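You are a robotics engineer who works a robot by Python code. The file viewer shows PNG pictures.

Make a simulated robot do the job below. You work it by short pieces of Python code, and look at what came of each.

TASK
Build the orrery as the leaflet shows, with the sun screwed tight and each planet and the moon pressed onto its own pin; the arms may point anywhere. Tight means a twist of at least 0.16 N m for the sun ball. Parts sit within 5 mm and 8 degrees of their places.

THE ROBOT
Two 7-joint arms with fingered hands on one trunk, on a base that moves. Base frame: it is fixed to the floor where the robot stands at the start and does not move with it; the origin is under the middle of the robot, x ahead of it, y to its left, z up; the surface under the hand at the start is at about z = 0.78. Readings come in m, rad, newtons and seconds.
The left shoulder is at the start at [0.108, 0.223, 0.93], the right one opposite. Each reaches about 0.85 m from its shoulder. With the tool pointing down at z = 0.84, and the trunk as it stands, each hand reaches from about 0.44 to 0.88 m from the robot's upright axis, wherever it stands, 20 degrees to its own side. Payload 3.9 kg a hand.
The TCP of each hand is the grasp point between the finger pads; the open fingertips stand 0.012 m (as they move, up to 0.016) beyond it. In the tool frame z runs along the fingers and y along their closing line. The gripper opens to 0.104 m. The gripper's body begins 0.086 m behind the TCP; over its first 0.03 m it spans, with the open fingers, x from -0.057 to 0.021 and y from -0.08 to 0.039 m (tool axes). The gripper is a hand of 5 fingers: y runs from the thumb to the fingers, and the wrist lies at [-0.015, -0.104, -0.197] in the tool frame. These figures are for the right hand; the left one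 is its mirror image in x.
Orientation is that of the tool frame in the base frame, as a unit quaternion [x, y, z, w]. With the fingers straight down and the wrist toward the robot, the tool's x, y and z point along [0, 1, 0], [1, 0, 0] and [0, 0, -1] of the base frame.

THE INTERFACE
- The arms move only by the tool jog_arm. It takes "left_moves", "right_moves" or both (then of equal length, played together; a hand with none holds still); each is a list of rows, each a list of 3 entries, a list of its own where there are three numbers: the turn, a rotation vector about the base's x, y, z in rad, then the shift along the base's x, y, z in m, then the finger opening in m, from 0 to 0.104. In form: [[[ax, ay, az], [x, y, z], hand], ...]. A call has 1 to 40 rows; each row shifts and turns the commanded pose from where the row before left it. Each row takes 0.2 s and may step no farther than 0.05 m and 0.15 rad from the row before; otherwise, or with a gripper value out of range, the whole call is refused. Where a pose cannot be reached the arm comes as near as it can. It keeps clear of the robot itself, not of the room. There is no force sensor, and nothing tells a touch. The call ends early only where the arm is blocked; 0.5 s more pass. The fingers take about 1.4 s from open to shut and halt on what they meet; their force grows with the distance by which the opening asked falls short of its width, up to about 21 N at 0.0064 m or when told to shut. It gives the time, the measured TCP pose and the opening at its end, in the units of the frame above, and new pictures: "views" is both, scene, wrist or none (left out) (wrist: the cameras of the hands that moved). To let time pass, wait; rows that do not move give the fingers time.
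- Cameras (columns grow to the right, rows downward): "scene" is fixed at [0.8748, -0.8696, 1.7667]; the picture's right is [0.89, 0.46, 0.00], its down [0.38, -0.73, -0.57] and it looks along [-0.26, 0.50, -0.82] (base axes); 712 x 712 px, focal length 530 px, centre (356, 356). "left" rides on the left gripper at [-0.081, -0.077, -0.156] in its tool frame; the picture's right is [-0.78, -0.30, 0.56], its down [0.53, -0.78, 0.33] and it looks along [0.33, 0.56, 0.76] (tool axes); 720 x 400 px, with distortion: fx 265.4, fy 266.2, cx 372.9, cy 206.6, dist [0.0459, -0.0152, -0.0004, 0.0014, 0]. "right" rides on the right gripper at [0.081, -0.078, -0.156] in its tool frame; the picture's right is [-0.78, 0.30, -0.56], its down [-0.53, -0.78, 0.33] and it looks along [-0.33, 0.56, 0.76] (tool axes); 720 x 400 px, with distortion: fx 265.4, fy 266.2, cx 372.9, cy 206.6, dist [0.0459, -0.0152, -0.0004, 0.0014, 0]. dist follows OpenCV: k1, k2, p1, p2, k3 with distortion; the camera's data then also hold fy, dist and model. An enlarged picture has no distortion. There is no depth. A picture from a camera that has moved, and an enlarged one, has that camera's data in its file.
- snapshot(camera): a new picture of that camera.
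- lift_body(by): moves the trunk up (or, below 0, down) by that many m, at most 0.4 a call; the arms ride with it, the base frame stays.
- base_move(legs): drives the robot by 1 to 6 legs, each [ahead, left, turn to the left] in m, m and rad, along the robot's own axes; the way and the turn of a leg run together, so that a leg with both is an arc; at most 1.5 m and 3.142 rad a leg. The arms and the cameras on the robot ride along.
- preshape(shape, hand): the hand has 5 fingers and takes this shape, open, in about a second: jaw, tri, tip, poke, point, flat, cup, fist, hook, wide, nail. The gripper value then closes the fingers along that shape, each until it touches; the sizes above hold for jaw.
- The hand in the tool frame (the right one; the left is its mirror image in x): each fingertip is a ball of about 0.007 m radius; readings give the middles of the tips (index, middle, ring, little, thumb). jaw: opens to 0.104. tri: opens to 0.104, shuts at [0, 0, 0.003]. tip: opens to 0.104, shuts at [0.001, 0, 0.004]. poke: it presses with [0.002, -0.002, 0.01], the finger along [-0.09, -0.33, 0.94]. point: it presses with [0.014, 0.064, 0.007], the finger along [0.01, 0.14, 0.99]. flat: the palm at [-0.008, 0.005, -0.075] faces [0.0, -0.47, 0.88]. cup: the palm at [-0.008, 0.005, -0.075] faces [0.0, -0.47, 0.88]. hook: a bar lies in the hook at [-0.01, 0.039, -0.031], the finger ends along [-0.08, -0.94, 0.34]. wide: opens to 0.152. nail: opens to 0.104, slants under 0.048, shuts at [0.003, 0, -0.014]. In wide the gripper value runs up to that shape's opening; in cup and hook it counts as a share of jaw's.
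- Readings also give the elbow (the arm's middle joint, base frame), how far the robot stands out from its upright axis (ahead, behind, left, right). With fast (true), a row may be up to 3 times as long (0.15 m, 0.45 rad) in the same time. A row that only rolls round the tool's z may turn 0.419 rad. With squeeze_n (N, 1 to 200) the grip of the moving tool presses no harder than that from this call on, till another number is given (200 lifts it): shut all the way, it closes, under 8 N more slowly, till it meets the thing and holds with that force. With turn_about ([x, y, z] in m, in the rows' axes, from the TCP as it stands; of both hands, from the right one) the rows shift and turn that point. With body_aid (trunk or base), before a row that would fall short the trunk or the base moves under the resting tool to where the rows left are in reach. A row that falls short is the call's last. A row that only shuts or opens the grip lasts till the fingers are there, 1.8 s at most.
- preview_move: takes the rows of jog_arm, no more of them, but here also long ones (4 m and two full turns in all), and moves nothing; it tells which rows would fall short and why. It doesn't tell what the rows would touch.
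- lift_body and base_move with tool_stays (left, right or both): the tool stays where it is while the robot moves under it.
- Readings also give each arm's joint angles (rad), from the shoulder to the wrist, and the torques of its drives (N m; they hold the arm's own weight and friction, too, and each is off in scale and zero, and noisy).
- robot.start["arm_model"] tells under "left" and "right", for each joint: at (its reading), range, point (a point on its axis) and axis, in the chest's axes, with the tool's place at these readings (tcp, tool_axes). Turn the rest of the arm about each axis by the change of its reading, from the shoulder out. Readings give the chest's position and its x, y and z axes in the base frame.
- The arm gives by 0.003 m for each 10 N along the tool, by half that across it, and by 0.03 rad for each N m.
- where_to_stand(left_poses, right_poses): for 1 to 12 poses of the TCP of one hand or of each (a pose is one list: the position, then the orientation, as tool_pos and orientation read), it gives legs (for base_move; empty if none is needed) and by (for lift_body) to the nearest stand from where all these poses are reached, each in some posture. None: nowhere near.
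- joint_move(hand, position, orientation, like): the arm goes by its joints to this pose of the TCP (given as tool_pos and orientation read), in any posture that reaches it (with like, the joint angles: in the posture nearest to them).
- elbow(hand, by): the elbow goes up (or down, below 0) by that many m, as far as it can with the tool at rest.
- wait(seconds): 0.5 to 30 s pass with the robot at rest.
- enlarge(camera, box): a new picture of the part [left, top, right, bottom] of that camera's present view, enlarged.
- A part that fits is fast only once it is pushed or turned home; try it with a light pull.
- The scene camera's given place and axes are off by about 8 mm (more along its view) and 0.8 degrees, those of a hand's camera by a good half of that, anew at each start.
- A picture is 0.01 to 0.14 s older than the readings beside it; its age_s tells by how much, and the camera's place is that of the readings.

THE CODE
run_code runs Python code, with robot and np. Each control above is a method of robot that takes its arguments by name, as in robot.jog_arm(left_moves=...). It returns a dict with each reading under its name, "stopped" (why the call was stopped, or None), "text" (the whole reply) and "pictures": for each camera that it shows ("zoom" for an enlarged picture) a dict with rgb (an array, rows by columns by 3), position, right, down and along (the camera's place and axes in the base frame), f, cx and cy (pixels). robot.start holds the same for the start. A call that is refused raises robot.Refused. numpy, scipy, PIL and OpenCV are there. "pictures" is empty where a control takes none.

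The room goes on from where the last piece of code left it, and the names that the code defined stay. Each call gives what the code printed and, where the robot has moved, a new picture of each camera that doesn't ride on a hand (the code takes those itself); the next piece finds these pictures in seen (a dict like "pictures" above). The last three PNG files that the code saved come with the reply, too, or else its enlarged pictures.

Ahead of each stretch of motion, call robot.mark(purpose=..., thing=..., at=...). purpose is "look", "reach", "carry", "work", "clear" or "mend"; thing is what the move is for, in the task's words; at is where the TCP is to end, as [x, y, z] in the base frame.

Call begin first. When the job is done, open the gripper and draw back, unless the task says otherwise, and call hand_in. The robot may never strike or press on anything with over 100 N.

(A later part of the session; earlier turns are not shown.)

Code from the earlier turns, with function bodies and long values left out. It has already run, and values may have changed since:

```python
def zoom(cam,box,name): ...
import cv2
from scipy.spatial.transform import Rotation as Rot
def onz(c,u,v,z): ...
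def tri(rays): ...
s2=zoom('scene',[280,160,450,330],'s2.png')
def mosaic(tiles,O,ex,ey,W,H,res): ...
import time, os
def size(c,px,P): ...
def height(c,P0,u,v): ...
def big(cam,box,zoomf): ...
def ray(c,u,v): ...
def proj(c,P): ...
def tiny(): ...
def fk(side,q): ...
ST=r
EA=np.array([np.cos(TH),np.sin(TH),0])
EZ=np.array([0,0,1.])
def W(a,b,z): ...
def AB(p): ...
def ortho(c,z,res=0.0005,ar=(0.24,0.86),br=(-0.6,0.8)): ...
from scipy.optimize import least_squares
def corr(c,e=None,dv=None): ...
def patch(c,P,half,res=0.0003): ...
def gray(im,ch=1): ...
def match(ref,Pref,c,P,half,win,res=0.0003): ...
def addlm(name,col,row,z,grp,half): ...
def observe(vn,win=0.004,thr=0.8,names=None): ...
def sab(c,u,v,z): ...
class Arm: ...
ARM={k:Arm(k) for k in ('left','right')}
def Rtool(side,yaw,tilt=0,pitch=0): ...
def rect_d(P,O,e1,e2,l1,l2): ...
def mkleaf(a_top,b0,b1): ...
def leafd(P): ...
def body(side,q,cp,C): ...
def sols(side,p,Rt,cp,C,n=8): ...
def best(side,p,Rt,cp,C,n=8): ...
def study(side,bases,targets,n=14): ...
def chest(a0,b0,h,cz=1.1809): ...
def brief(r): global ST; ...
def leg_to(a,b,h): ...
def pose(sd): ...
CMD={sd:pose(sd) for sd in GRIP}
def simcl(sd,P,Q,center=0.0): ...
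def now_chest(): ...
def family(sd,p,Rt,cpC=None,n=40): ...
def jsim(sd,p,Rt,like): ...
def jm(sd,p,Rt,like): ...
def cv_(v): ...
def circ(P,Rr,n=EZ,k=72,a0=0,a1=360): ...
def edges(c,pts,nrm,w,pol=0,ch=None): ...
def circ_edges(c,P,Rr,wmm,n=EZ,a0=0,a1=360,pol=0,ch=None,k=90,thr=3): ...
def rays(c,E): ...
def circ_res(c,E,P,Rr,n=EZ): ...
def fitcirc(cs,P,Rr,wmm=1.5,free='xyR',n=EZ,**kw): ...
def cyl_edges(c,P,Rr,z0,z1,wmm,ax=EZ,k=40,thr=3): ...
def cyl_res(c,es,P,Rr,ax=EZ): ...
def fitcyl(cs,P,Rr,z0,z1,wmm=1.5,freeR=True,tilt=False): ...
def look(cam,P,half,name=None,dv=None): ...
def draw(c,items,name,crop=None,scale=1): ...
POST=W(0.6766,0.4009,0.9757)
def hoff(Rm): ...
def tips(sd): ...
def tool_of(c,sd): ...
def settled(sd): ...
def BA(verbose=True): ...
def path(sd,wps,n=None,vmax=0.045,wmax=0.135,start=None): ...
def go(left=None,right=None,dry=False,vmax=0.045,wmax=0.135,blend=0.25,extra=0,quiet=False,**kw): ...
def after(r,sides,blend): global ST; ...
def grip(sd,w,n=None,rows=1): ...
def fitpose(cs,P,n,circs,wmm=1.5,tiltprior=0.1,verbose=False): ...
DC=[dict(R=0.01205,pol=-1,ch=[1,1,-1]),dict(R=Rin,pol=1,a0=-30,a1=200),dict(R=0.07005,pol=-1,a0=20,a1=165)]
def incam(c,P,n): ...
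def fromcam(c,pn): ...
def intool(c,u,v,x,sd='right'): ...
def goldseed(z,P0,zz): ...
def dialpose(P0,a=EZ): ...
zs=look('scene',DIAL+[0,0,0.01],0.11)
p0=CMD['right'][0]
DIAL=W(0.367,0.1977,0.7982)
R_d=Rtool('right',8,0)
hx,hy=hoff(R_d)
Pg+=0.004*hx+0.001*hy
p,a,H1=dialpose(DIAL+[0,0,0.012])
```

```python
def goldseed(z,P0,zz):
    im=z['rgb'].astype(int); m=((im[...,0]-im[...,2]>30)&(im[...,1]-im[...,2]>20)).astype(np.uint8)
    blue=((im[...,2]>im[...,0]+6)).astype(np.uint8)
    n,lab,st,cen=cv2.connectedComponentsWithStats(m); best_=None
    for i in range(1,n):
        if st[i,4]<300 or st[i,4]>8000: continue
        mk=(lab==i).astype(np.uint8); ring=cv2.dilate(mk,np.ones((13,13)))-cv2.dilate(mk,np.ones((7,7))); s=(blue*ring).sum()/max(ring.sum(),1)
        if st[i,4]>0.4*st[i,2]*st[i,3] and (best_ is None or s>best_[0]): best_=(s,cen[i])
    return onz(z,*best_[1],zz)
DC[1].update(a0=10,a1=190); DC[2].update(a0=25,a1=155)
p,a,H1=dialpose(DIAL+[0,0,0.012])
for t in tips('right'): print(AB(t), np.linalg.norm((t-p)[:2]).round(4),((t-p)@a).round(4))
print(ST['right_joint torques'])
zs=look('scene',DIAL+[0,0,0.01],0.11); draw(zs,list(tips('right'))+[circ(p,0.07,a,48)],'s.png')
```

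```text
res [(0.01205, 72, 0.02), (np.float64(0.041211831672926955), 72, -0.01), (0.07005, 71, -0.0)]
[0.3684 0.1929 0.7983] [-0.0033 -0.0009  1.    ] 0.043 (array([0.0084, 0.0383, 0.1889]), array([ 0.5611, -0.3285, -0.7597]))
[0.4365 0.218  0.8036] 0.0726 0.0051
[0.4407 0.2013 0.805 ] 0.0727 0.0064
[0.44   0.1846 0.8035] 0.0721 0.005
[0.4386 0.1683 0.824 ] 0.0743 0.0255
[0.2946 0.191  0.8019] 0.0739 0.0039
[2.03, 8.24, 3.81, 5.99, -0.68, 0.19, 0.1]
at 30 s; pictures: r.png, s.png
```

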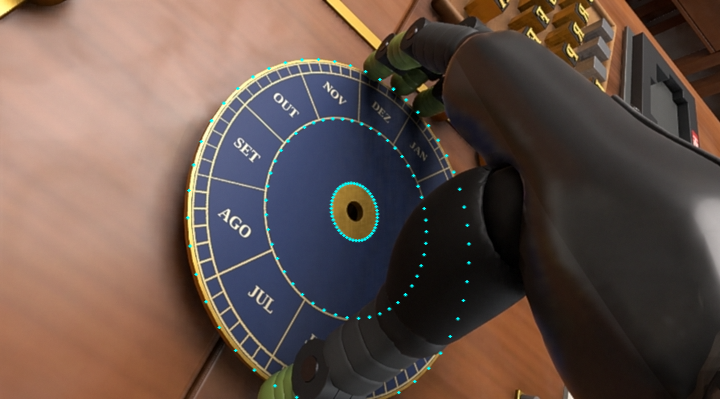

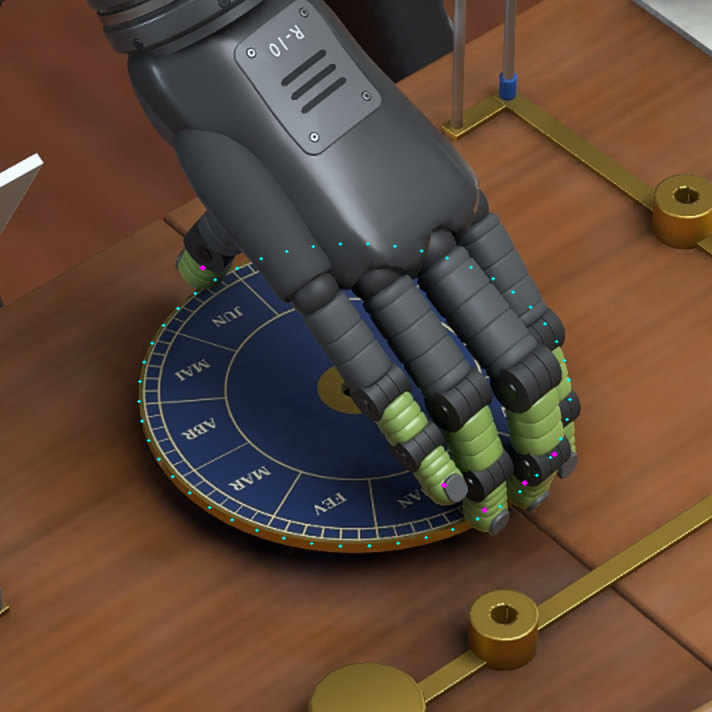

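```python
DIAL=W(0.3684,0.1929,0.7982)
R_d=Rtool('right',8,0,-1.2); hx,hy=hoff(R_d)
Pg=DIAL.copy(); Pg[2]=0.7826; Pg+=0.003*hx+0.001*hy
robot.mark(purpose='mend',thing='dial',at=list(Pg))
p0,R0_=CMD['right']
go(right=[(p0+[0,0,0.002],R0_,0.152),(Pg+[0,0,0.016],R_d,0.152),(Pg+[0,0,0.008],R_d,0.152),(Pg,R_d,0.152)],vmax=0.004,wmax=0.07)
for t in tips('right'): print(AB(t), np.linalg.norm((t-DIAL)[:2]).round(4))
grip('right',0.118,200,rows=2)
p,a,H0=dialpose(DIAL)
for t in tips('right'): print(AB(t), np.linalg.norm((t-p)[:2]).round(4),((t-p)@a).round(4))
print(ST['right_fingertips'])
```

```text
t 31.8
 right [0.3682 0.1956 0.7834] w 0.1520 err mm [-0.7 -0.4  0.8] deg [ 0.  -0.1  0.1] el [ 0.13 -0.09  1.09] cl 0.109 q [-0.08  1.08 -1.01  2.26 -0.24 -0.97  1.31]
[0.4483 0.2125 0.8006] 0.0823
[0.4516 0.1963 0.7983] 0.0832
[0.4547 0.1804 0.8024] 0.0872
[0.45   0.1618 0.8208] 0.0873
[0.2849 0.184  0.797 ] 0.084
t 33.1
 right [0.3698 0.196  0.7831] w 0.1379 err mm [1.  0.1 0.3] deg [-0.   0.1  0.2] el [ 0.14 -0.09  1.09] cl 0.109 q [-0.07  1.08 -1.01  2.26 -0.23 -0.98  1.3 ]
   res [(0.01205, 72, 0.01), (np.float64(0.041211831672926955), 72, -0.0), (0.07005, 72, -0.0)]
[0.3667 0.1936 0.7976] [-0.003   0.0008  1.    ] 0.036 (array([0.0115, 0.0318, 0.1771]), array([ 0.5663, -0.3407, -0.7505]))
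[0.4442 0.2126 0.7914] 0.0798 -0.0064
[0.4426 0.1959 0.7881] 0.0759 -0.0097
[0.4425 0.1797 0.7908] 0.0771 -0.007
[0.4395 0.1628 0.809 ] 0.0791 0.0112
[0.2902 0.1853 0.7923] 0.077 -0.0051
[[0.0058, 0.0762, -0.0068], [-0.0105, 0.0721, -0.0036], [-0.0265, 0.0698, -0.0063], [-0.0428, 0.0648, -0.0246], [0.0007, -0.0801, -0.0108]]
at 33 s; pictures: scene, r.png
```

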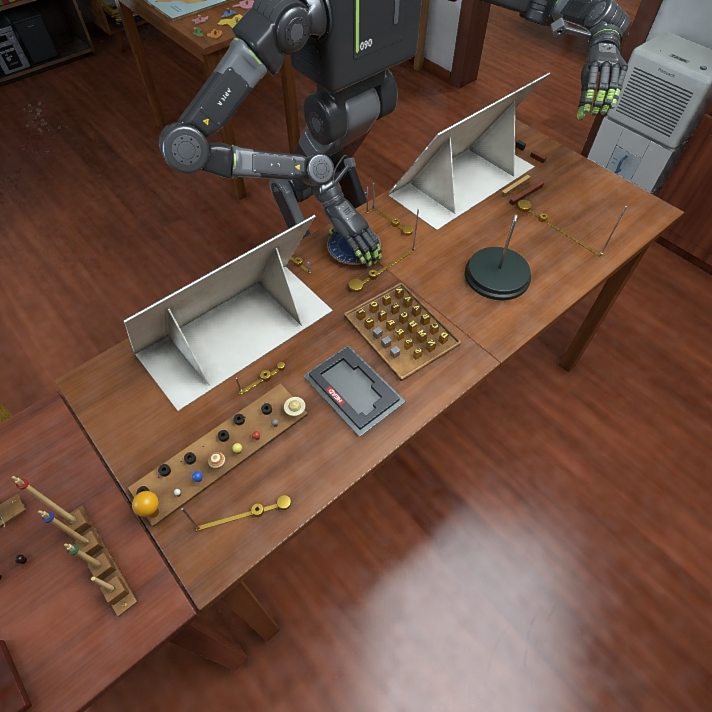

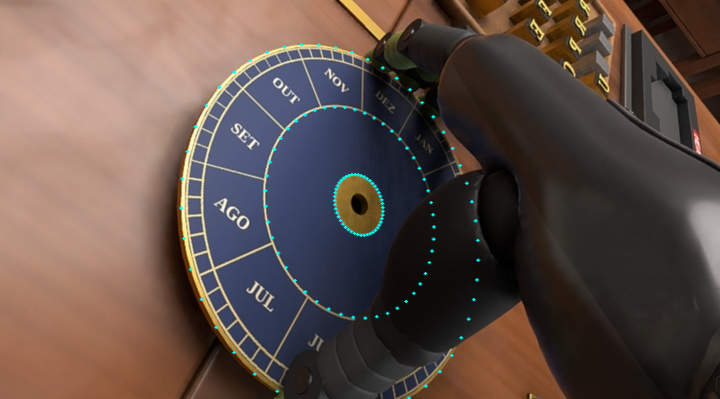

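```python
robot.mark(purpose='carry',thing='dial',at=list(W(0.6766,0.40,0.91)))
go(right=[(CMD['right'][0]+[0,0,0.007],R_d)],vmax=0.003,blend=0)
p,a,H1=dialpose(DIAL+[0,0,0.004])
for t in tips('right'): print(AB(t), np.linalg.norm((t-p)[:2]).round(4),((t-p)@a).round(4))
print(ST['right_fingertips'],ST['right_joint torques'])
```

```text
t 34.2
 right [0.3687 0.1964 0.7892] w 0.1373 err mm [-0.1  0.5 -0.6] deg [ 0.1 -0.   0.2] el [ 0.14 -0.09  1.09] cl 0.110 q [-0.07  1.08 -1.    2.28 -0.23 -0.99  1.3 ]
   res [(0.01205, 72, 0.02), (np.float64(0.041211831672926955), 72, 0.0), (0.07005, 72, -0.01)]
[0.365  0.192  0.7997] [-0.041   0.0034  0.9992] 0.04 (array([0.0087, 0.0362, 0.1791]), array([ 0.5513, -0.3174, -0.7715]))
[0.4383 0.2131 0.7968] 0.0762 -0.0058
[0.4396 0.1953 0.7939] 0.0746 -0.0089
[0.4407 0.1795 0.796 ] 0.0767 -0.0068
[0.4384 0.1632 0.8151] 0.0788 0.0123
[0.2919 0.186  0.7975] 0.0734 0.0007
[[0.0066, 0.0714, -0.0061], [-0.0112, 0.0701, -0.0032], [-0.027, 0.069, -0.0054], [-0.0428, 0.0648, -0.0246], [0.0007, -0.0773, -0.0099]] [0.94, 8.04, 3.09, 6.24, -0.59, 0.13, -0.01]
at 34 s; pictures: scene, r.png
```

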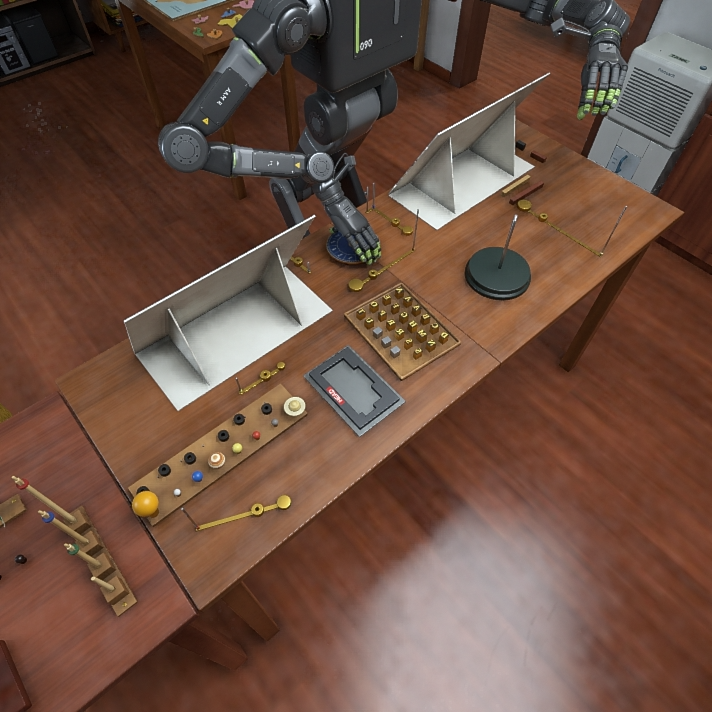

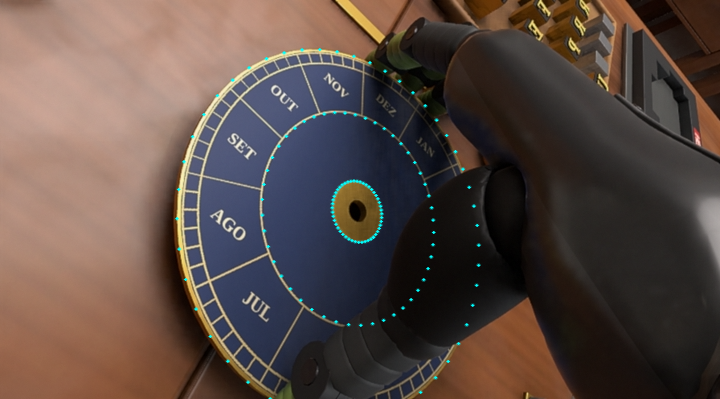

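```python
z=robot.enlarge(camera='right',box=[290,320,434,400])['pictures']['zoom']; z['cam']='right'; z=corr(z)
pt,Rt=CMD['right']
grid=[np.array([pt+Rt@[0,y,zz] for zz in np.arange(-0.06,0.0001,0.002)]) for y in (-0.08,-0.07,-0.06)]+[np.array([pt+Rt@[0,y,zz] for y in np.arange(-0.09,-0.05,0.002)]) for zz in (0,-0.02,-0.04)]
draw(z,grid+[tips('right')[4]],'r.png')
zs=look('scene',tips('right')[4]+[0,0,0.015],0.04); draw(zs,grid+[tips('right')[4]],'s.png')
zl=look('left',tips('right')[4]+[0,0,0.015],0.04,'l.png')
```

```text
at 34 s; pictures: r.png, s.png, l.png
```

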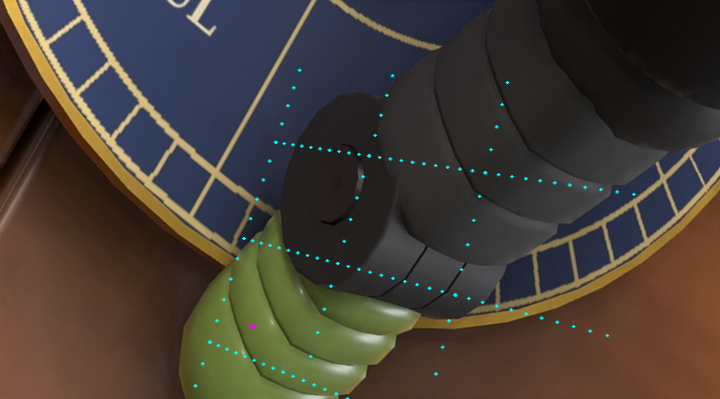

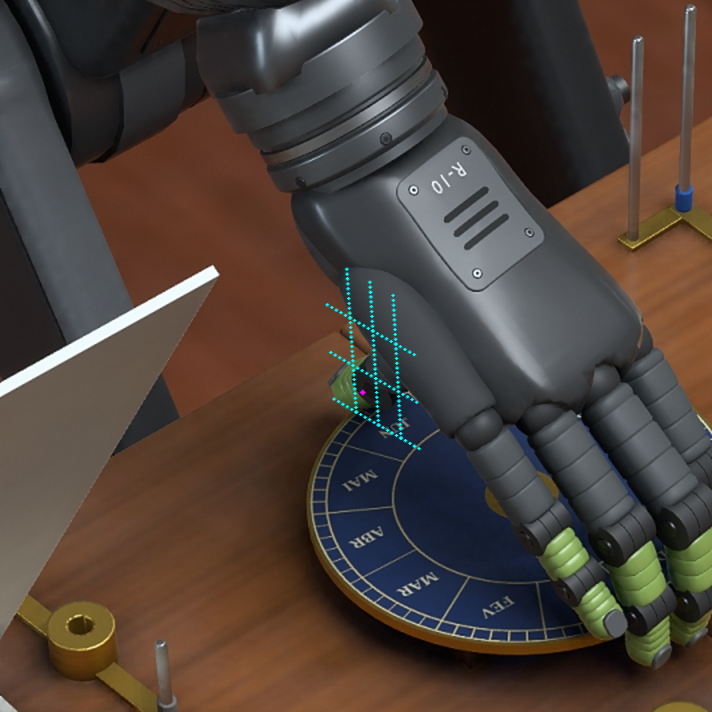

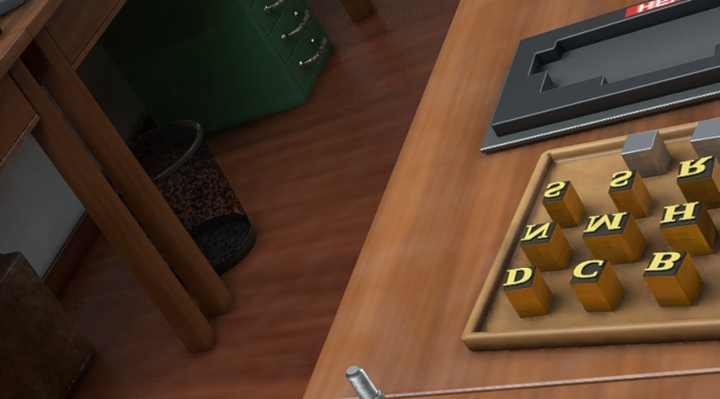

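```python
pt,Rt=CMD['left']; print(ST['left_fingertips'])
zl=look('left',pt+Rt@[0,0.0,-0.03],0.05)
def tgrid(sd,x,ys,zs):
    pt,Rt=CMD[sd]; return [np.array([pt+Rt@[x,y,zz] for zz in np.arange(zs[0],zs[-1]+1e-4,0.002)]) for y in ys]+[np.array([pt+Rt@[x,y,zz] for y in np.arange(ys[0],ys[-1]+1e-4,0.002)]) for zz in zs]
c=corr(big('left',[250,110,450,330],3.6))
draw(c,tgrid('left',-0.013,(-0.06,-0.04,-0.02,0,0.02,0.04,0.06),(-0.06,-0.04,-0.02,0))+list(tips('left')),'l.png')
zs=look('scene',pt+Rt@[0,0,-0.05],0.09); draw(zs,list(tips('left')),'s.png')
```

```text
[[-0.0064, 0.037, 0.0047], [0.0109, 0.0371, 0.0045], [0.0273, 0.0382, -0.0003], [0.0417, 0.0361, -0.0112], [0.0004, -0.0384, 0.0028]]
at 34 s; pictures: l.png, s.png
```

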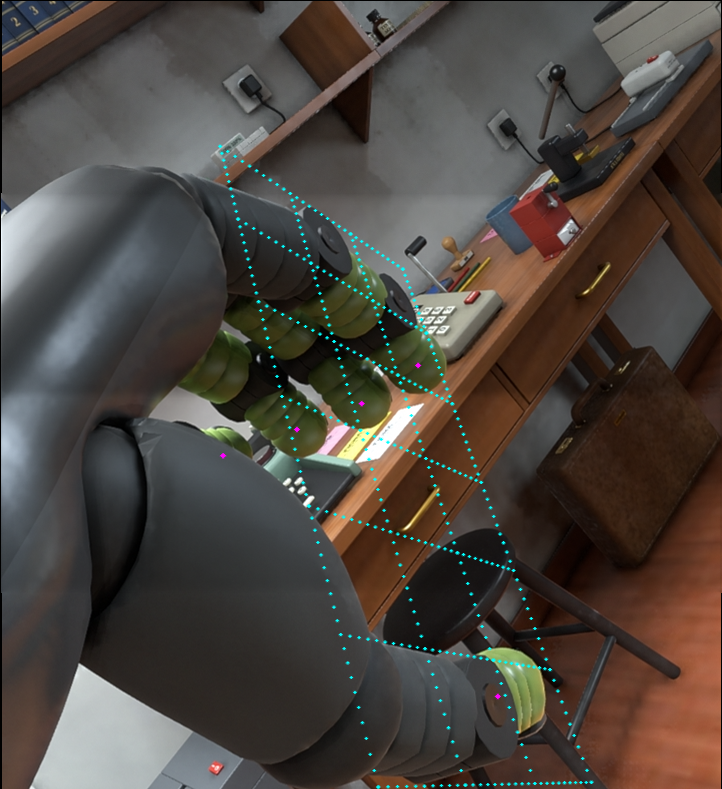

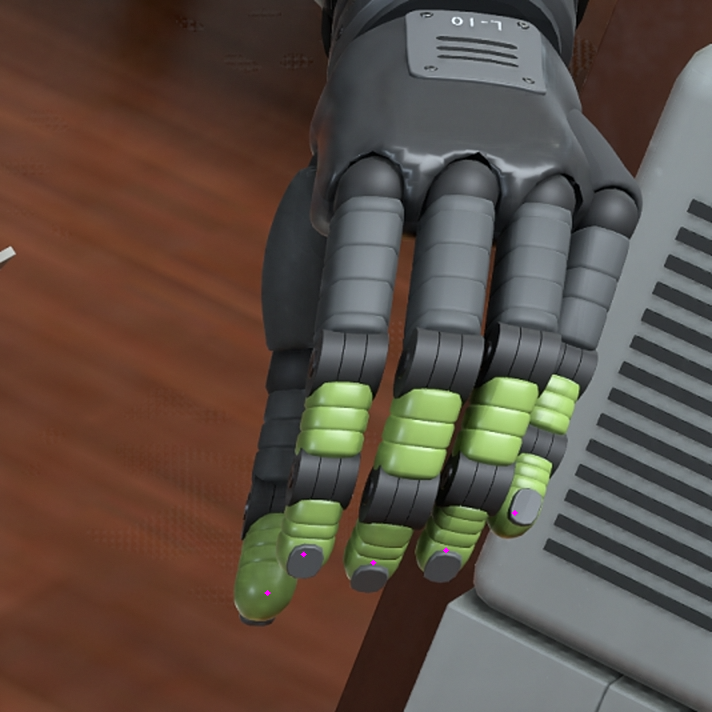

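```python
print('DIP',intool(c,398,298,-0.012,'left'),'PIP',intool(c,327,240,-0.014,'left'))
TIP30=np.array([[0.0064,0.022,0.0045],[-0.011,0.022,0.0043],[-0.027,0.023,0.0],[-0.042,0.023,-0.011],[0,-0.023,0.003]])
def cradle(sd,gam,pitch=40,T=TIP30):
    """orientation, and offset of TCP from the point midway between index and ring tips; outward unit vector"""
    sg=1 if sd=='right' else -1; T=T*[sg,1,1]; yaw0=gam-90*sg
    out=Rot.from_rotvec(EZ*np.radians(yaw0)).as_matrix()@EA
    def f(x):
        Rm=Rtool(sd,yaw0+x[0],x[1],pitch); d=Rm@(T[0]-T[2]); return [d[2]*100,d@out*100]
    x=least_squares(f,[0,5]).x; Rm=Rtool(sd,yaw0+x[0],x[1],pitch); mid=Rm@(T[0]+T[2])/2
    return Rm,-mid,out,x
def cpose(sd,Dc,rad,ztip,gam,pitch=40):
    Rm,off,out,_=cradle(sd,gam,pitch); P=np.array([Dc[0],Dc[1],ztip])+out*np.sqrt(rad**2-0.0168**2)+off; return P,Rm
Rm,off,out,x=cradle('right',0); print(x,[AB(Rm@t+off).round(4) for t in TIP30])
cp,C=now_chest()
for gam in (-20,0,20,35):
    print('gam',gam)
    for nm,Dc,zt in [('pick',DIAL,0.789),('up',W(0.40,0.2,0),0.93),('hi',POST,0.985),('lo',POST,0.818)]:
        s=''
        for sd in ('right','left'):
            P,Rm=cpose(sd,Dc,0.068,zt,gam); o=sols(sd,P,Rm,cp,C,16)
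            if not o: s+=' | %s none'%sd; continue
            b_=max(o,key=lambda s:min(s[0],s[1]/3)); s+=' | %s cl %.3f m %.2f el %s q %s'%(sd[0],b_[0],b_[1],b_[3].round(2),b_[2].round(1))
        print('  ',nm,s)
```

```text
DIP [-0.012   0.0485 -0.0057] PIP [-0.014   0.0497 -0.0327]
[-2.2189  6.2466] [array([ 0.0169, -0.    ,  0.    ]), array([-0.0004,  0.0018, -0.0013]), array([-0.0169,  0.    , -0.    ]), array([-0.0332, -0.0054,  0.0071]), array([0.0117, 0.0342, 0.0295])]
gam -20
   pick  | r cl 0.028 m 0.24 el [ 0.23 -0.12  1.2 ] q [ 1.1  1.3 -2.1  2.3 -2.5  0.9  0.2] | l cl 0.037 m 0.02 el [0.17 0.51 0.96] q [ 0.  -0.4 -0.8  1.5 -0.2 -1.7  2.1]
   up  | r cl 0.079 m 0.01 el [ 0.17 -0.13  1.2 ] q [ 0.3  1.4 -0.7  2.5 -2.1  1.4 -0.1] | l cl 0.062 m 0.26 el [0.47 0.57 1.27] q [ 1.6 -0.1 -1.9  1.7 -1.6  1.1  0.1]
   hi  | r cl 0.179 m 0.65 el [0.45 0.08 1.3 ] q [ 1.7  0.4 -1.9  1.5 -1.5  1.2 -0.1] | l cl 0.156 m 0.67 el [0.47 0.71 1.26] q [ 1.6  0.3 -1.7  1.1 -1.5  1.3 -1. ]
   lo  | r cl 0.083 m 0.33 el [0.37 0.15 1.03] q [ 0.8  0.2 -0.8  1.2  0.6 -1.6  2.7] | l cl 0.006 m 0.54 el [0.43 0.66 1.11] q [ 1.1  0.1 -1.2  0.8  1.  -1.3  2. ]
gam 0
   pick  | r cl 0.032 m 0.23 el [ 0.2  -0.12  1.18] q [ 0.7  1.3 -1.6  2.2  0.8 -1.   2.8] | l cl 0.062 m 0.02 el [0.14 0.51 0.96] q [-0.1 -0.4 -0.8  1.6 -0.3 -1.7  2.5]
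   up  | r cl 0.054 m 0.12 el [ 0.19 -0.13  1.24] q [ 1.2  1.4 -1.6  2.4 -1.9  1.3 -0.5] | l cl 0.067 m 0.10 el [0.44 0.53 1.35] q [ 1.9 -0.3 -2.1  1.8  1.7 -0.9 -2.6]
   hi  | r cl 0.162 m 0.65 el [0.45 0.08 1.25] q [ 1.6  0.4 -1.7  1.3 -1.6  1.4 -0.6] | l cl 0.128 m 0.54 el [0.46 0.73 1.23] q [ 1.5  0.3 -1.5  1.3 -1.7  1.5 -0.5]
   lo  | r cl 0.111 m 0.48 el [0.45 0.12 1.18] q [ 1.3  0.3 -1.9  1.1  1.5 -1.   2.5] | l cl 0.112 m 0.31 el [0.47 0.67 1.22] q [ 1.5  0.1 -2.3  1.1 -1.3  0.9 -0.6]
gam 20
   pick  | r cl 0.030 m 0.10 el [0.13 0.24 0.93] q [-0.1 -0.2  0.5  2.1 -0.  -1.9  0.8] | l cl 0.064 m 0.01 el [0.12 0.5  0.96] q [-0.1 -0.4 -0.9  1.6 -0.4 -1.8  2.9]
   up  | r cl 0.041 m 0.23 el [ 0.21 -0.12  1.21] q [ 0.9  1.4 -1.2  2.3 -1.9  1.3 -0.9] | l cl 0.087 m 0.00 el [0.42 0.49 1.36] q [ 2.  -0.4 -2.1  1.8  1.7 -0.9 -2.2]
   hi  | r cl 0.096 m 0.22 el [0.44 0.14 1.14] q [ 1.1  0.2 -0.8  1.1  0.9 -1.8  2. ] | l cl 0.162 m 0.26 el [0.45 0.69 1.37] q [ 2.   0.2 -2.3  1.4 -1.1  1.  -0.1]
   lo  | r cl 0.113 m 0.46 el [0.4  0.18 1.07] q [ 0.9  0.1 -0.7  0.8  0.6 -1.5  1.8] | l cl 0.114 m 0.15 el [0.47 0.65 1.25] q [ 1.6  0.1 -2.4  1.2 -1.3  0.7 -0.1]
gam 35
   pick  | r cl 0.034 m 0.43 el [ 0.12 -0.02  1.01] q [-0.1  0.7 -0.2  2.   0.7 -1.6  1.5] | l cl 0.029 m 0.00 el [0.42 0.49 1.16] q [ 1.3 -0.4 -2.2  1.6  1.2 -1.2 -1.8]
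   up  | r cl 0.045 m 0.31 el [ 0.23 -0.11  1.19] q [ 0.8  1.3 -1.1  2.2  1.3 -1.4  1.9] | left none
   hi  | r cl 0.127 m 0.35 el [0.45 0.15 1.18] q [ 1.3  0.2 -1.1  0.9  1.1 -1.7  1.7] | l cl 0.143 m 0.55 el [0.46 0.73 1.25] q [ 1.5  0.3 -1.6  1.5 -1.7  1.5  0.3]
   lo  | r cl 0.145 m 0.47 el [0.45 0.19 1.16] q [ 1.3  0.1 -1.7  0.6 -1.5  1.1 -1.6] | l cl 0.101 m 0.17 el [0.47 0.66 1.24] q [ 1.6  0.1 -2.3  1.3  1.7 -0.9 -2.8]
at 34 s; pictures: none, as the robot has not moved
```

```python
def track(sd,q,poses,cp,C):
    cl=9;mg=9
    for P,Rm in poses:
        q,ok=ARM[sd].ik(C.T@(P-cp),C.T@Rm,q,12)
        if not ok: return -1,-1,q
        B,r,el=body(sd,q,cp,C); cl=min(cl,(leafd(B)-r).min()); mg=min(mg,ARM[sd].margin(q))
    return cl,mg,q
def carry_poses(sd,g0,g1,pitch):
    wp=np.array([[*AB(DIAL)[:2],0.789,g0],[*AB(DIAL)[:2],0.84,g0],[0.43,0.19,0.925,g0],[0.55,0.27,0.985,(g0+g1)/2],[0.6766,0.4009,0.99,g1],[0.6766,0.4009,0.818,g1]])
    out=[]
    for i in range(len(wp)-1):
        for s in (0,0.33,0.66): w=wp[i]*(1-s)+wp[i+1]*s; out.append(w)
    out.append(wp[-1]); R0c,off0,out0,_=cradle(sd,0,pitch); res=[]
    for w in out:
        Rz=Rot.from_rotvec(EZ*np.radians(w[3])).as_matrix(); res.append((W(w[0],w[1],w[2])+Rz@(out0*0.066+off0),Rz@R0c))
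    return res
t0=time.time(); rows=[]
for base in [(0.13,0.28,0),(0.16,0.22,0),(0.16,0.30,0),(0.13,0.22,0),(0.14,0.28,-12)]:
    cp,C=chest(*base,1.259); cp=cp-0.009*EA
    for g0,g1 in [(-15,0),(0,0),(0,15),(-15,-10)]:
        sc=[]
        for sd in ('right','left'):
            ps=carry_poses(sd,g0,g1,32); o=sols(sd,*ps[0],cp,C,14); bs=(-1,-1,-1,None,None)
            for s in o:
                cl,mg,qe=track(sd,s[2],ps,cp,C); v=min(cl,mg/4)
                if v>bs[0]: bs=(v,cl,mg,s[2],qe)
            sc.append(bs)
        rows.append((min(sc[0][0],sc[1][0]),base,g0,g1,sc))
rows.sort(key=lambda r:-r[0])
for r_ in rows[:7]:
    print(round(r_[0],3),r_[1:4]); [print('    cl %.3f m %.2f'%s[1:3],s[3].round(2),s[4].round(2)) for s in r_[4] if s[3] is not None]
print(time.time()-t0)
```

```text
0.007 ((0.13, 0.28, 0), 0, 0)
    cl 0.045 m 0.16 [ 1.16  0.72 -2.09  2.22 -2.42  1.3   0.29] [ 1.26 -0.21 -1.81  0.56 -1.73  1.23 -0.61]
    cl 0.062 m 0.03 [ 1.68 -0.34 -2.54  1.91 -1.88  0.72  0.89] [ 1.6   0.3  -2.44  1.15 -1.28  0.82 -0.69]
-0.006 ((0.16, 0.22, 0), 0, 0)
    cl -0.006 m 0.00 [ 0.22  0.53 -1.14  2.21 -2.83  1.85 -0.24] [ 1.1  -0.37 -1.34  0.46 -2.25  1.36 -0.61]
    cl 0.062 m 0.03 [ 1.58 -0.13 -2.53  2.11 -2.16  0.91  1.01] [ 1.66  0.45 -2.51  1.33 -1.35  0.74 -0.67]
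-0.016 ((0.16, 0.3, 0), 0, 0)
    cl 0.037 m 0.06 [ 1.28  0.7  -2.33  2.3  -2.5   1.22  0.46] [ 1.37 -0.07 -2.02  0.92 -1.6   1.14 -0.4 ]
    cl -0.016 m 0.42 [ 1.13  0.04 -2.04  1.91 -2.2   1.44  0.6 ] [ 1.28  0.5  -1.76  1.31 -1.89  1.21 -0.55]
-0.031 ((0.13, 0.28, 0), 0, 15)
    cl 0.042 m 0.09 [ 1.33  0.62 -2.29  2.22 -2.39  1.18  0.43] [ 1.26 -0.32 -1.97  0.31 -1.51  1.16 -1.03]
    cl -0.031 m 0.02 [ 0.74  0.22 -1.61  1.91 -2.49  1.74  0.19] [ 0.96  0.46 -1.19  1.23 -2.23  1.5  -0.5 ]
-0.031 ((0.13, 0.28, 0), -15, 0)
    cl 0.048 m 0.13 [ 1.25  0.63 -2.23  2.24 -2.39  1.27  0.69] [ 1.29 -0.22 -1.92  0.56 -1.61  1.19 -0.61]
    cl -0.031 m 0.00 [ 0.62  0.23 -1.44  1.89 -2.61  1.77 -0.23] [ 0.94  0.42 -1.09  1.15 -2.29  1.48 -0.85]
-0.039 ((0.16, 0.22, 0), -15, -10)
    cl -0.004 m 0.00 [ 0.18  0.5  -1.15  2.22 -2.86  1.9   0.04] [ 1.1  -0.34 -1.4   0.54 -2.2   1.4  -0.38]
    cl -0.039 m 0.00 [ 0.45  0.41 -1.34  2.08  0.42 -1.81  2.82] [ 0.91  0.6  -1.1   1.27  0.92 -1.42  2.08]
-0.039 ((0.16, 0.22, 0), -15, 0)
    cl 0.018 m 0.02 [ 1.28  0.32 -2.3   2.22 -2.33  1.29  0.96] [ 1.27 -0.38 -1.98  0.46 -1.57  1.21 -0.55]
    cl -0.039 m 0.00 [ 0.64  0.43 -1.54  2.08  0.55 -1.73  3.  ] [ 0.88  0.61 -1.08  1.33  0.9  -1.47  2.28]
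10.278861999511719
at 34 s; pictures: none, as the robot has not moved
```

```python
def chest2(b): 
    cp,C=chest(b[0],b[1],b[2],1.259); return cp-0.009*C[:,0],C
def seq(sd,b1,b2,g0,g1,pitch):
    R0c,off0,out0,_=cradle(sd,0,pitch); res=[]; Da=AB(DIAL)
    wp=np.array([[Da[0],Da[1],0.789,g0,0],[Da[0],Da[1],0.84,g0,0],[0.41,0.19,0.925,g0,0],[0.55,0.22,0.99,(g0+g1)/2,0],[0.6766,0.4009,0.99,g1,1],[0.6766,0.4009,0.818,g1,1]])
    ws=[wp[i]*(1-s)+wp[i+1]*s for i in range(len(wp)-1) for s in (0,0.33,0.66)]+[wp[-1]]
    for w in ws:
        Rz=Rot.from_rotvec(EZ*np.radians(w[3])).as_matrix(); res.append((W(w[0],w[1],w[2])+Rz@(out0*0.066+off0),Rz@R0c,*chest2(np.array(b1)*(1-w[4])+np.array(b2)*w[4])))
    return res
def track2(sd,q,ps,center=0):
    cl=9;mg=9
    for P,Rm,cp,C in ps:
        q,ok=ARM[sd].ik(C.T@(P-cp),C.T@Rm,q,12)
        if not ok: return -1,-1,q
        B,r,el=body(sd,q,cp,C); cl=min(cl,(leafd(B)-r).min()); mg=min(mg,ARM[sd].margin(q))
    return cl,mg,q
t0=time.time(); rows=[]; rg=np.random.default_rng(1)
while time.time()-t0<100:
    b1=(rg.uniform(0.06,0.16),rg.uniform(0.05,0.3),rg.choice([-20,-10,0,10,20])); b2=(rg.uniform(0.16,0.2),rg.uniform(0.1,0.42),rg.choice([-10,0,10,20,30]))
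    g0=rg.choice([-45,-30,-15,0,15,30,45]); g1=g0+rg.choice([-30,-15,0,15,30]); sc=[]
    for sd in ('left','right'):
        ps=seq(sd,b1,b2,g0,g1,30); bs=(-1,-1,-1,None,None)
        for s in sols(sd,*ps[0],10):
            if s[1]<0.12 or s[0]<0.025: continue
            cl,mg,qe=track2(sd,s[2],ps); v=min(cl,mg/5)
            if v>bs[0]: bs=(v,cl,mg,s[2],qe)
        sc.append(bs)
        if bs[0]<0.02: break
    rows.append((min(s[0] for s in sc),np.round(b1,2),np.round(b2,2),g0,g1,sc))
rows.sort(key=lambda r:-r[0]); print(len(rows))
for r_ in rows[:8]:
    print(round(r_[0],3),*r_[1:5]); [print('    cl %.3f m %.2f'%s[1:3],s[3].round(2),s[4].round(2)) for s in r_[5] if s[3] is not None]
```

```text
1056
0.058 [ 0.07  0.06 20.  ] [0.17 0.41 0.  ] -45 -75
    cl 0.058 m 0.35 [ 1.1   0.43 -1.72  1.66 -2.2   1.23 -1.22] [ 1.21 -0.05 -1.57  0.57 -1.84  1.13 -2.11]
    cl 0.059 m 0.32 [ 1.44  0.02 -2.25  1.79  1.38 -1.06 -1.63] [ 1.46  0.08 -2.12  1.25  1.7  -1.16 -2.15]
0.047 [  0.09   0.28 -20.  ] [0.16 0.39 0.  ] 30 30
    cl 0.069 m 0.25 [ 1.45  0.1  -2.32  1.98 -1.93  1.07  1.43] [ 1.5   0.16 -2.18  1.29 -1.55  1.1   0.22]
    cl 0.047 m 0.41 [ 1.02  0.42 -1.71  1.81 -2.31  1.36 -0.82] [ 1.16  0.16 -1.53  0.99 -2.05  1.29 -1.1 ]
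0.043 [  0.15   0.3  -20.  ] [0.17 0.34 0.  ] 45 45
    cl 0.088 m 0.22 [ 1.45 -0.15 -2.34  1.96  1.28 -1.   -1.27] [ 1.53  0.26 -2.21  1.42  1.6  -1.08 -2.65]
    cl 0.046 m 0.21 [ 0.72  0.52 -1.42  1.95  0.64 -1.5   1.92] [ 1.06 -0.03 -1.24  0.79  0.84 -1.34  1.68]
0.041 [  0.08   0.27 -10.  ] [  0.19   0.4  -10.  ] 15 0
    cl 0.062 m 0.20 [ 1.51  0.03 -2.36  1.92 -1.92  1.02  1.  ] [ 1.58  0.37 -2.29  1.51 -1.65  0.96 -0.09]
    cl 0.047 m 0.43 [ 1.33  0.44 -2.12  1.94 -2.2   1.17 -0.17] [ 1.36  0.03 -1.97  1.13 -1.75  1.18 -0.43]
0.039 [  0.09   0.28 -20.  ] [ 0.17  0.29 20.  ] 45 60
    cl 0.083 m 0.20 [ 1.5   0.02 -2.37  1.96  1.29 -0.96 -1.44] [ 1.47 -0.08 -2.18  1.1   1.72 -1.14 -2.74]
    cl 0.047 m 0.38 [ 1.23  0.32 -1.94  1.73  0.97 -1.16  2.16] [ 1.29  0.33 -1.78  1.07  1.32 -1.11  1.82]
0.039 [0.1  0.27 0.  ] [0.18 0.4  0.  ] 15 0
    cl 0.065 m 0.19 [ 1.52 -0.14 -2.37  1.87 -1.87  0.99  0.92] [ 1.53  0.16 -2.24  1.28 -1.56  0.99 -0.3 ]
    cl 0.042 m 0.27 [ 1.14  0.68 -1.98  2.1  -2.36  1.31 -0.08] [ 1.28  0.26 -1.79  1.27 -1.91  1.28 -0.36]
0.038 [0.08 0.09 0.  ] [ 0.19  0.37 10.  ] 0 -15
    cl 0.046 m 0.28 [ 1.01  0.79 -1.79  2.1  -2.36  1.39  0.01] [ 1.21  0.11 -1.67  1.07 -1.99  1.29 -0.84]
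    cl 0.038 m 0.39 [ 1.26  0.03 -2.05  1.72 -2.03  1.31  0.4 ] [ 1.34  0.4  -1.91  1.47 -1.84  1.26  0.15]
0.037 [  0.11   0.2  -10.  ] [  0.17   0.41 -10.  ] 15 30
    cl 0.051 m 0.19 [ 1.44  0.24 -2.38  2.12 -2.14  1.11  1.06] [ 1.56  0.32 -2.26  1.48 -1.56  1.03  0.4 ]
    cl 0.042 m 0.36 [ 1.07  0.34 -1.86  1.91 -2.31  1.44 -0.17] [ 1.21 -0.04 -1.65  0.8  -1.94  1.22 -1.23]
at 34 s; pictures: none, as the robot has not moved
```

```python
def handpts(sd,P,Rm,w,curl=False):
    sg=1 if sd=='right' else -1; y=w/2+0.007; L_=[]
    for x,dz in ((0.007,0),(-0.011,0),(-0.028,-0.004),(-0.044,-0.016)):
        if curl and x<0: L_+=[(x,0.03,-0.035+dz,0.009),(x,0.01,-0.035+dz,0.008),(x*1.1,0.028,-0.075,0.012)]; continue
        L_+=[(x,y,0.004+dz,0.007),(x,y+0.011*(1-w/0.14),-0.007+dz,0.008),(x*1.05,0.028+y*0.45,-0.02+dz,0.0085),(x*1.1,0.028+y*0.5,-0.034+dz*0.6,0.009),(x*1.1,0.028+y*0.25,-0.055,0.01),(x*1.1,0.028,-0.075,0.012)]
    L_+=[(0,-y,0.003,0.008),(0,-y-0.004,-0.02,0.01),(0,-0.02-y*0.6,-0.04,0.012),(0,-0.028-y*0.45,-0.058,0.016),(-0.002,-0.052,-0.09,0.023)]
    for x in (-0.001,-0.036):
        for yy,zz in ((0.015,-0.095),(-0.02,-0.105),(-0.05,-0.125)): L_.append((x,yy,zz,0.023))
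    L_+=[(-0.015,-0.075,-0.158,0.042),(-0.015,-0.104,-0.197,0.048),(0.085,-0.084,-0.164,0.026),(0.05,-0.115,-0.2,0.012)]
    A=np.array(L_); return P+(A[:,:3]*[sg,1,1])@Rm.T,A[:,3]
PINS={'earth':(W(0.2825,0.3403,0.78),0.868,0.003),'moon':(W(0.2837,0.316,0.78),0.868,0.002),'jup':(W(0.4732,0.3083,0.78),0.915,0.003),'merc':(W(0.3558,0.0543,0.78),0.818,0.003),'post':(W(0.6766,0.4009,0.78),0.976,0.004),
 'juphub':(W(0.4723,0.165,0.78),0.795,0.011),'jupcw':(W(0.4695,0.1104,0.78),0.793,0.0178),'ehub':(W(0.3708,0.3414,0.78),0.795,0.011),'ecw':(W(0.4135,0.3442,0.78),0.793,0.0135),'mhub':(W(0.3146,0.0517,0.78),0.795,0.011)}
def obst(B,r,skip=()):
    o={'leaf':(leafd(B)-r).min()}
    for k,(p,top,rr) in PINS.items():
        if k in skip: continue
        dh=(np.linalg.norm((B-p)[:,:2],axis=1)-rr).clip(0); dv=(B[:,2]-top).clip(0); o[k]=(np.hypot(dh,dv)-r).min()
    k=min(o,key=o.get); return o[k],k
for c_,pts,nm in [(s2,[(394,96)],'earth'),(s2,[(367,112)],'moon'),(s2,[(578,207)],'jup'),(s2,[(118,429)],'merc')]:
    print(nm,height(corr(c_),PINS[nm][0],*pts[0]))
for pitch in (24,32):
  for g in (-45,-30,-15,0,15,30,45):
    s='pitch %d g %d'%(pitch,g)
    for sd in ('right','left'):
        P,Rm=cpose(sd,DIAL,0.083,0.789,g,pitch); d,k=obst(*handpts(sd,P,Rm,0.03)); s+=' | %s %.3f %s'%(sd,d,k)
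    print(s)
```

```text
earth (np.float64(0.8668945481993147), np.float64(0.00036167079741336616))
moon (np.float64(0.8677365078321754), np.float64(0.0003646665967172981))
jup (np.float64(0.9152922353568923), np.float64(0.0007605776415351389))
merc (np.float64(0.8172013869526082), np.float64(0.000891465159089389))
pitch 24 g -45 | right 0.039 mhub | left 0.016 jup
pitch 24 g -30 | right 0.026 mhub | left 0.024 ehub
pitch 24 g -15 | right 0.015 merc | left 0.023 ehub
pitch 24 g 0 | right 0.016 merc | left 0.024 moon
pitch 24 g 15 | right 0.007 merc | left 0.008 moon
pitch 24 g 30 | right 0.013 jupcw | left 0.013 moon
pitch 24 g 45 | right 0.005 jupcw | left 0.021 moon
pitch 32 g -45 | right 0.037 mhub | left 0.003 jup
pitch 32 g -30 | right 0.021 mhub | left 0.019 jup
pitch 32 g -15 | right 0.012 merc | left 0.017 ehub
pitch 32 g 0 | right 0.010 merc | left 0.020 ehub
pitch 32 g 15 | right 0.004 merc | left -0.003 moon
pitch 32 g 30 | right 0.011 jupcw | left 0.000 moon
pitch 32 g 45 | right 0.001 jupcw | left 0.013 moon
at 34 s; pictures: none, as the robot has not moved
```

```python
t0=time.time(); rows=[]; rg=np.random.default_rng(2)
while time.time()-t0<110:
    b1=(rg.uniform(0.02,0.14),rg.uniform(0.05,0.3),rg.choice([-20,-10,0,10,20])); b2=(rg.uniform(0.16,0.2),rg.uniform(0.15,0.42),rg.choice([-10,0,10,20]))
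    g0=rg.choice([-30,-20,-10,0]); g1=g0+rg.choice([-30,-15,0,15,30,45]); sc=[]
    for sd in ('left','right'):
        ps=seq(sd,b1,b2,g0,g1,28); bs=(-1,-1,-1,None,None)
        for s in sols(sd,*ps[0],10):
            if s[1]<0.12 or s[0]<0.025: continue
            cl,mg,qe=track2(sd,s[2],ps); v=min(cl,mg/5)
            if v>bs[0]: bs=(v,cl,mg,s[2],qe)
        sc.append(bs)
        if bs[0]<0.025: break
    rows.append((min(s[0] for s in sc),np.round(b1,2),np.round(b2,2),g0,g1,sc))
rows.sort(key=lambda r:-r[0]); print(len(rows))
for r_ in rows[:10]:
    print(round(r_[0],3),*r_[1:5]); [print('    cl %.3f m %.2f'%s[1:3],s[3].round(2),s[4].round(2)) for s in r_[5] if s[3] is not None]
```

```text
1170
0.048 [ 0.04  0.13 10.  ] [ 0.18  0.38 10.  ] -10 5
    cl 0.076 m 0.28 [ 1.49  0.23 -2.28  1.77 -1.99  1.02 -0.07] [ 1.46 -0.03 -2.16  1.08 -1.56  1.1  -0.38]
    cl 0.048 m 0.44 [ 1.35  0.26 -2.12  1.82 -1.98  1.24  0.61] [ 1.42  0.39 -2.02  1.39 -1.79  1.16 -0.26]
0.042 [ 0.03  0.22 10.  ] [ 0.17  0.29 20.  ] 0 45
    cl 0.042 m 0.35 [ 1.22  0.11 -1.96  1.64 -2.07  1.35  0.05] [ 1.26 -0.02 -1.79  0.99 -1.82  1.39  0.06]
    cl 0.052 m 0.32 [ 0.99  0.67 -1.71  1.98 -2.29  1.48  0.14] [ 1.19  0.36 -1.6   1.14 -2.02  1.26 -1.04]
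0.042 [  0.05   0.15 -10.  ] [  0.2    0.42 -10.  ] -20 25
    cl 0.042 m 0.29 [ 1.43  0.58 -2.28  2.01 -2.21  1.1   0.06] [ 1.51  0.33 -2.17  1.54 -1.66  1.13  0.4 ]
    cl 0.067 m 0.28 [ 1.13  0.07 -1.89  1.67 -2.09  1.48  0.45] [ 1.25  0.07 -1.76  1.07 -1.96  1.24 -0.96]
0.042 [0.05 0.11 0.  ] [ 0.17  0.19 20.  ] 0 45
    cl 0.070 m 0.21 [ 1.5   0.43 -2.36  1.97 -2.09  1.05  0.29] [ 1.48  0.13 -2.19  1.11 -1.47  1.12 -0.03]
    cl 0.054 m 0.38 [ 1.38  0.04 -2.16  1.69 -1.92  1.19  0.34] [ 1.34 -0.   -1.98  0.75 -1.63  1.11 -1.05]
0.041 [0.08 0.09 0.  ] [ 0.2   0.36 10.  ] -20 25
    cl 0.041 m 0.33 [ 1.15  0.73 -1.94  2.05 -2.34  1.3  -0.27] [ 1.26  0.14 -1.78  1.27 -1.91  1.4   0.01]
    cl 0.049 m 0.32 [ 1.35 -0.08 -2.16  1.72 -1.87  1.24  0.81] [ 1.42  0.33 -2.03  1.35 -1.8   1.11 -0.58]
0.04 [  0.03   0.21 -10.  ] [0.17 0.29 0.  ] 0 0
    cl 0.055 m 0.28 [ 1.47  0.35 -2.29  1.89 -2.    1.09  0.44] [ 1.51  0.4  -2.19  1.35 -1.67  1.02 -0.43]
    cl 0.054 m 0.20 [ 0.94  0.29 -1.6   1.69 -2.33  1.58 -0.19] [ 1.11 -0.09 -1.47  0.88 -2.18  1.47 -0.46]
0.039 [ 0.04  0.13 10.  ] [0.17 0.3  0.  ] -30 -45
    cl 0.060 m 0.39 [ 1.41  0.29 -2.17  1.74 -2.07  1.06 -0.48] [ 1.42  0.37 -2.03  1.13 -1.68  0.96 -1.37]
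    cl 0.039 m 0.27 [ 1.14  0.3  -1.91  1.84 -2.05  1.45  0.91] [ 1.23 -0.13 -1.77  0.93 -1.79  1.44  0.44]
0.039 [ 0.14  0.13 20.  ] [ 0.19  0.21 20.  ] -30 -45
    cl 0.039 m 0.41 [ 1.07  0.36 -1.86  1.93  0.77 -1.41  2.54] [ 1.21  0.08 -1.6   0.76  1.23 -1.13  1.3 ]
    cl 0.046 m 0.22 [ 1.38  0.11 -2.32  2.08  1.13 -1.15 -1.6 ] [ 1.44  0.01 -2.11  1.13  1.73 -1.21 -2.38]
0.039 [  0.11   0.23 -20.  ] [ 0.19  0.23 10.  ] -20 10
    cl 0.050 m 0.20 [ 1.45  0.35 -2.37  2.11 -2.21  1.14  0.54] [ 1.53  0.32 -2.23  1.32 -1.62  1.01 -0.4 ]
    cl 0.067 m 0.39 [ 1.23  0.17 -2.07  1.91 -2.13  1.39  0.47] [ 1.3  -0.01 -1.86  0.99 -1.81  1.29 -0.37]
0.039 [0.03 0.09 0.  ] [0.19 0.38 0.  ] -20 25
    cl 0.068 m 0.25 [ 1.5   0.52 -2.31  1.89 -2.12  0.99 -0.19] [ 1.53  0.17 -2.22  1.38 -1.57  1.09  0.2 ]
    cl 0.067 m 0.20 [ 1.55 -0.19 -2.37  1.59 -1.6   0.96  0.68] [ 1.51  0.09 -2.23  1.16 -1.56  0.97 -0.76]
at 34 s; pictures: none, as the robot has not moved
```

```python
def npose(sd,Dc,yaw,tilt,ztip,half=0.05,rad=0.078):
    sg=1 if sd=='right' else -1; Rm=Rtool(sd,yaw,tilt); hx,hy=hoff(Rm); mid=Rm@[0.003*sg,0,0.003]
    return np.array([Dc[0],Dc[1],ztip])-sg*hx*np.sqrt(rad**2-half**2)-mid,Rm
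for tilt in (20,28):
  for y in (-60,-45,-30,-15,0,15,30,45):
    s='tilt %d yaw %d'%(tilt,y)
    for sd in ('right','left'):
        P,Rm=npose(sd,DIAL,y,tilt,0.789,0.055,0.083); d,k=obst(*handpts(sd,P,Rm,0.1,True)); s+=' | %s %.3f %s'%(sd,d,k)
    print(s)
```

```text
tilt 20 yaw -60 | right 0.046 merc | left -0.020 jup
tilt 20 yaw -45 | right 0.028 mhub | left -0.010 leaf
tilt 20 yaw -30 | right 0.017 merc | left -0.008 leaf
tilt 20 yaw -15 | right 0.003 merc | left 0.026 leaf
tilt 20 yaw 0 | right 0.015 leaf | left 0.016 moon
tilt 20 yaw 15 | right 0.001 leaf | left 0.005 moon
tilt 20 yaw 30 | right -0.018 leaf | left -0.007 moon
tilt 20 yaw 45 | right -0.041 leaf | left -0.006 moon
tilt 28 yaw -60 | right 0.045 merc | left -0.017 jup
tilt 28 yaw -45 | right 0.020 mhub | left -0.011 jup
tilt 28 yaw -30 | right 0.013 mhub | left -0.035 leaf
tilt 28 yaw -15 | right -0.002 merc | left 0.004 leaf
tilt 28 yaw 0 | right 0.004 leaf | left 0.010 moon
tilt 28 yaw 15 | right -0.013 leaf | left -0.006 earth
tilt 28 yaw 30 | right -0.038 leaf | left -0.017 moon
tilt 28 yaw 45 | right -0.033 leaf | left -0.012 moon
at 34 s; pictures: none, as the robot has not moved
```

```python
def swivel(sd,q):
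    _,_,pts,_=ARM[sd].fk(q); s,e,w=pts[1],pts[3],pts[5]; u=(w-s)/np.linalg.norm(w-s); sg=-1 if sd=='right' else 1
    o=np.array([0,sg,0.]); o-=u*(o@u); o/=np.linalg.norm(o); up=np.cross(u,o)*sg; d=e-s
    return np.degrees(np.arctan2(d@up,d@o))
def manifold(sd,P,Rm,cp,C,neg=True):
    A=ARM[sd]; out=[]; p=C.T@(P-cp); Rt=C.T@Rm
    seeds=[s[2] for s in sols(sd,P,Rm,cp,C,12) if (s[2][5]<0)==neg][:3]
    for q0 in seeds:
        for dr in (1,-1):
            q=q0.copy(); prev=None
            for k in range(40):
                t,_,pts,axs=A.fk(q); J=np.vstack([np.cross(axs,t-pts).T,axs.T]); nv=np.linalg.svd(J)[2][-1]
                nv=nv*dr if prev is None else nv*np.sign(nv@prev); prev=nv
                B,r,el=body(sd,q,cp,C); out.append((swivel(sd,q),(leafd(B)-r).min(),A.margin(q),q.copy()))
                q,ok=A.ik(p,Rt,q+0.15*nv,8)
                if not ok or A.margin(q)<1e-4: break
    return sorted(out,key=lambda s:s[0])
def good(m,cl=0.035,mg=0.15):
    g=[int(s[0]) for s in m if s[1]>cl and s[2]>mg]
    if not g: return '-'
    iv=[[g[0],g[0]]]
    for x in g[1:]:
        if x-iv[-1][1]<9: iv[-1][1]=x
        else: iv.append([x,x])
    return iv
print('now',swivel('right',ST['right_joint angles']),swivel('left',ST['left_joint angles']))
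for b,g,keys in [((0.05,0.19,0),0,'pum'),((0.08,0.14,0),-10,'pum'),((0.13,0.22,0),0,'pumhl'),((0.18,0.36,0),0,'hl'),((0.18,0.28,10),10,'hl'),((0.18,0.28,0),0,'hl')]:
    cp,C=chest2(b); print(b,g)
    for k,(Dc,zt) in dict(p=(DIAL,0.789),u=(W(0.40,0.19,0),0.925),m=(W(0.53,0.22,0),0.99),h=(POST,0.99),l=(POST,0.818)).items():
        if k in keys: print('  ',k,[good(manifold(sd,*cpose(sd,Dc,0.068,zt,g,28),cp,C)) for sd in ('right','left')])
```

```text
now -14.665003379653607 -24.07324589572059
(0.05, 0.19, 0) 0
   p ['-', '-']
   u ['-', '-']
   m ['-', [[-15, 11], [25, 49]]]
(0.08, 0.14, 0) -10
   p [[[2, 61]], [[-92, -84], [-33, -9]]]
   u ['-', '-']
   m ['-', [[-17, 45]]]
(0.13, 0.22, 0) 0
   p [[[-90, -83]], [[-83, -82]]]
   u ['-', '-']
   m ['-', '-']
   h ['-', [[-26, 37]]]
   l ['-', [[-2, 43]]]
(0.18, 0.36, 0) 0
   h [[[-15, 7], [24, 53]], [[-17, 47]]]
   l [[[-78, 53]], [[0, 47]]]
(0.18, 0.28, 10) 10
   h [[[-18, 52]], [[-19, 49]]]
   l [[[-80, -44], [-20, 51]], [[3, 49]]]
(0.18, 0.28, 0) 0
   h [[[-19, -1], [28, 58]], '-']
   l [[[-50, 51]], [[-2, 42]]]
at 34 s; pictures: none, as the robot has not moved
```

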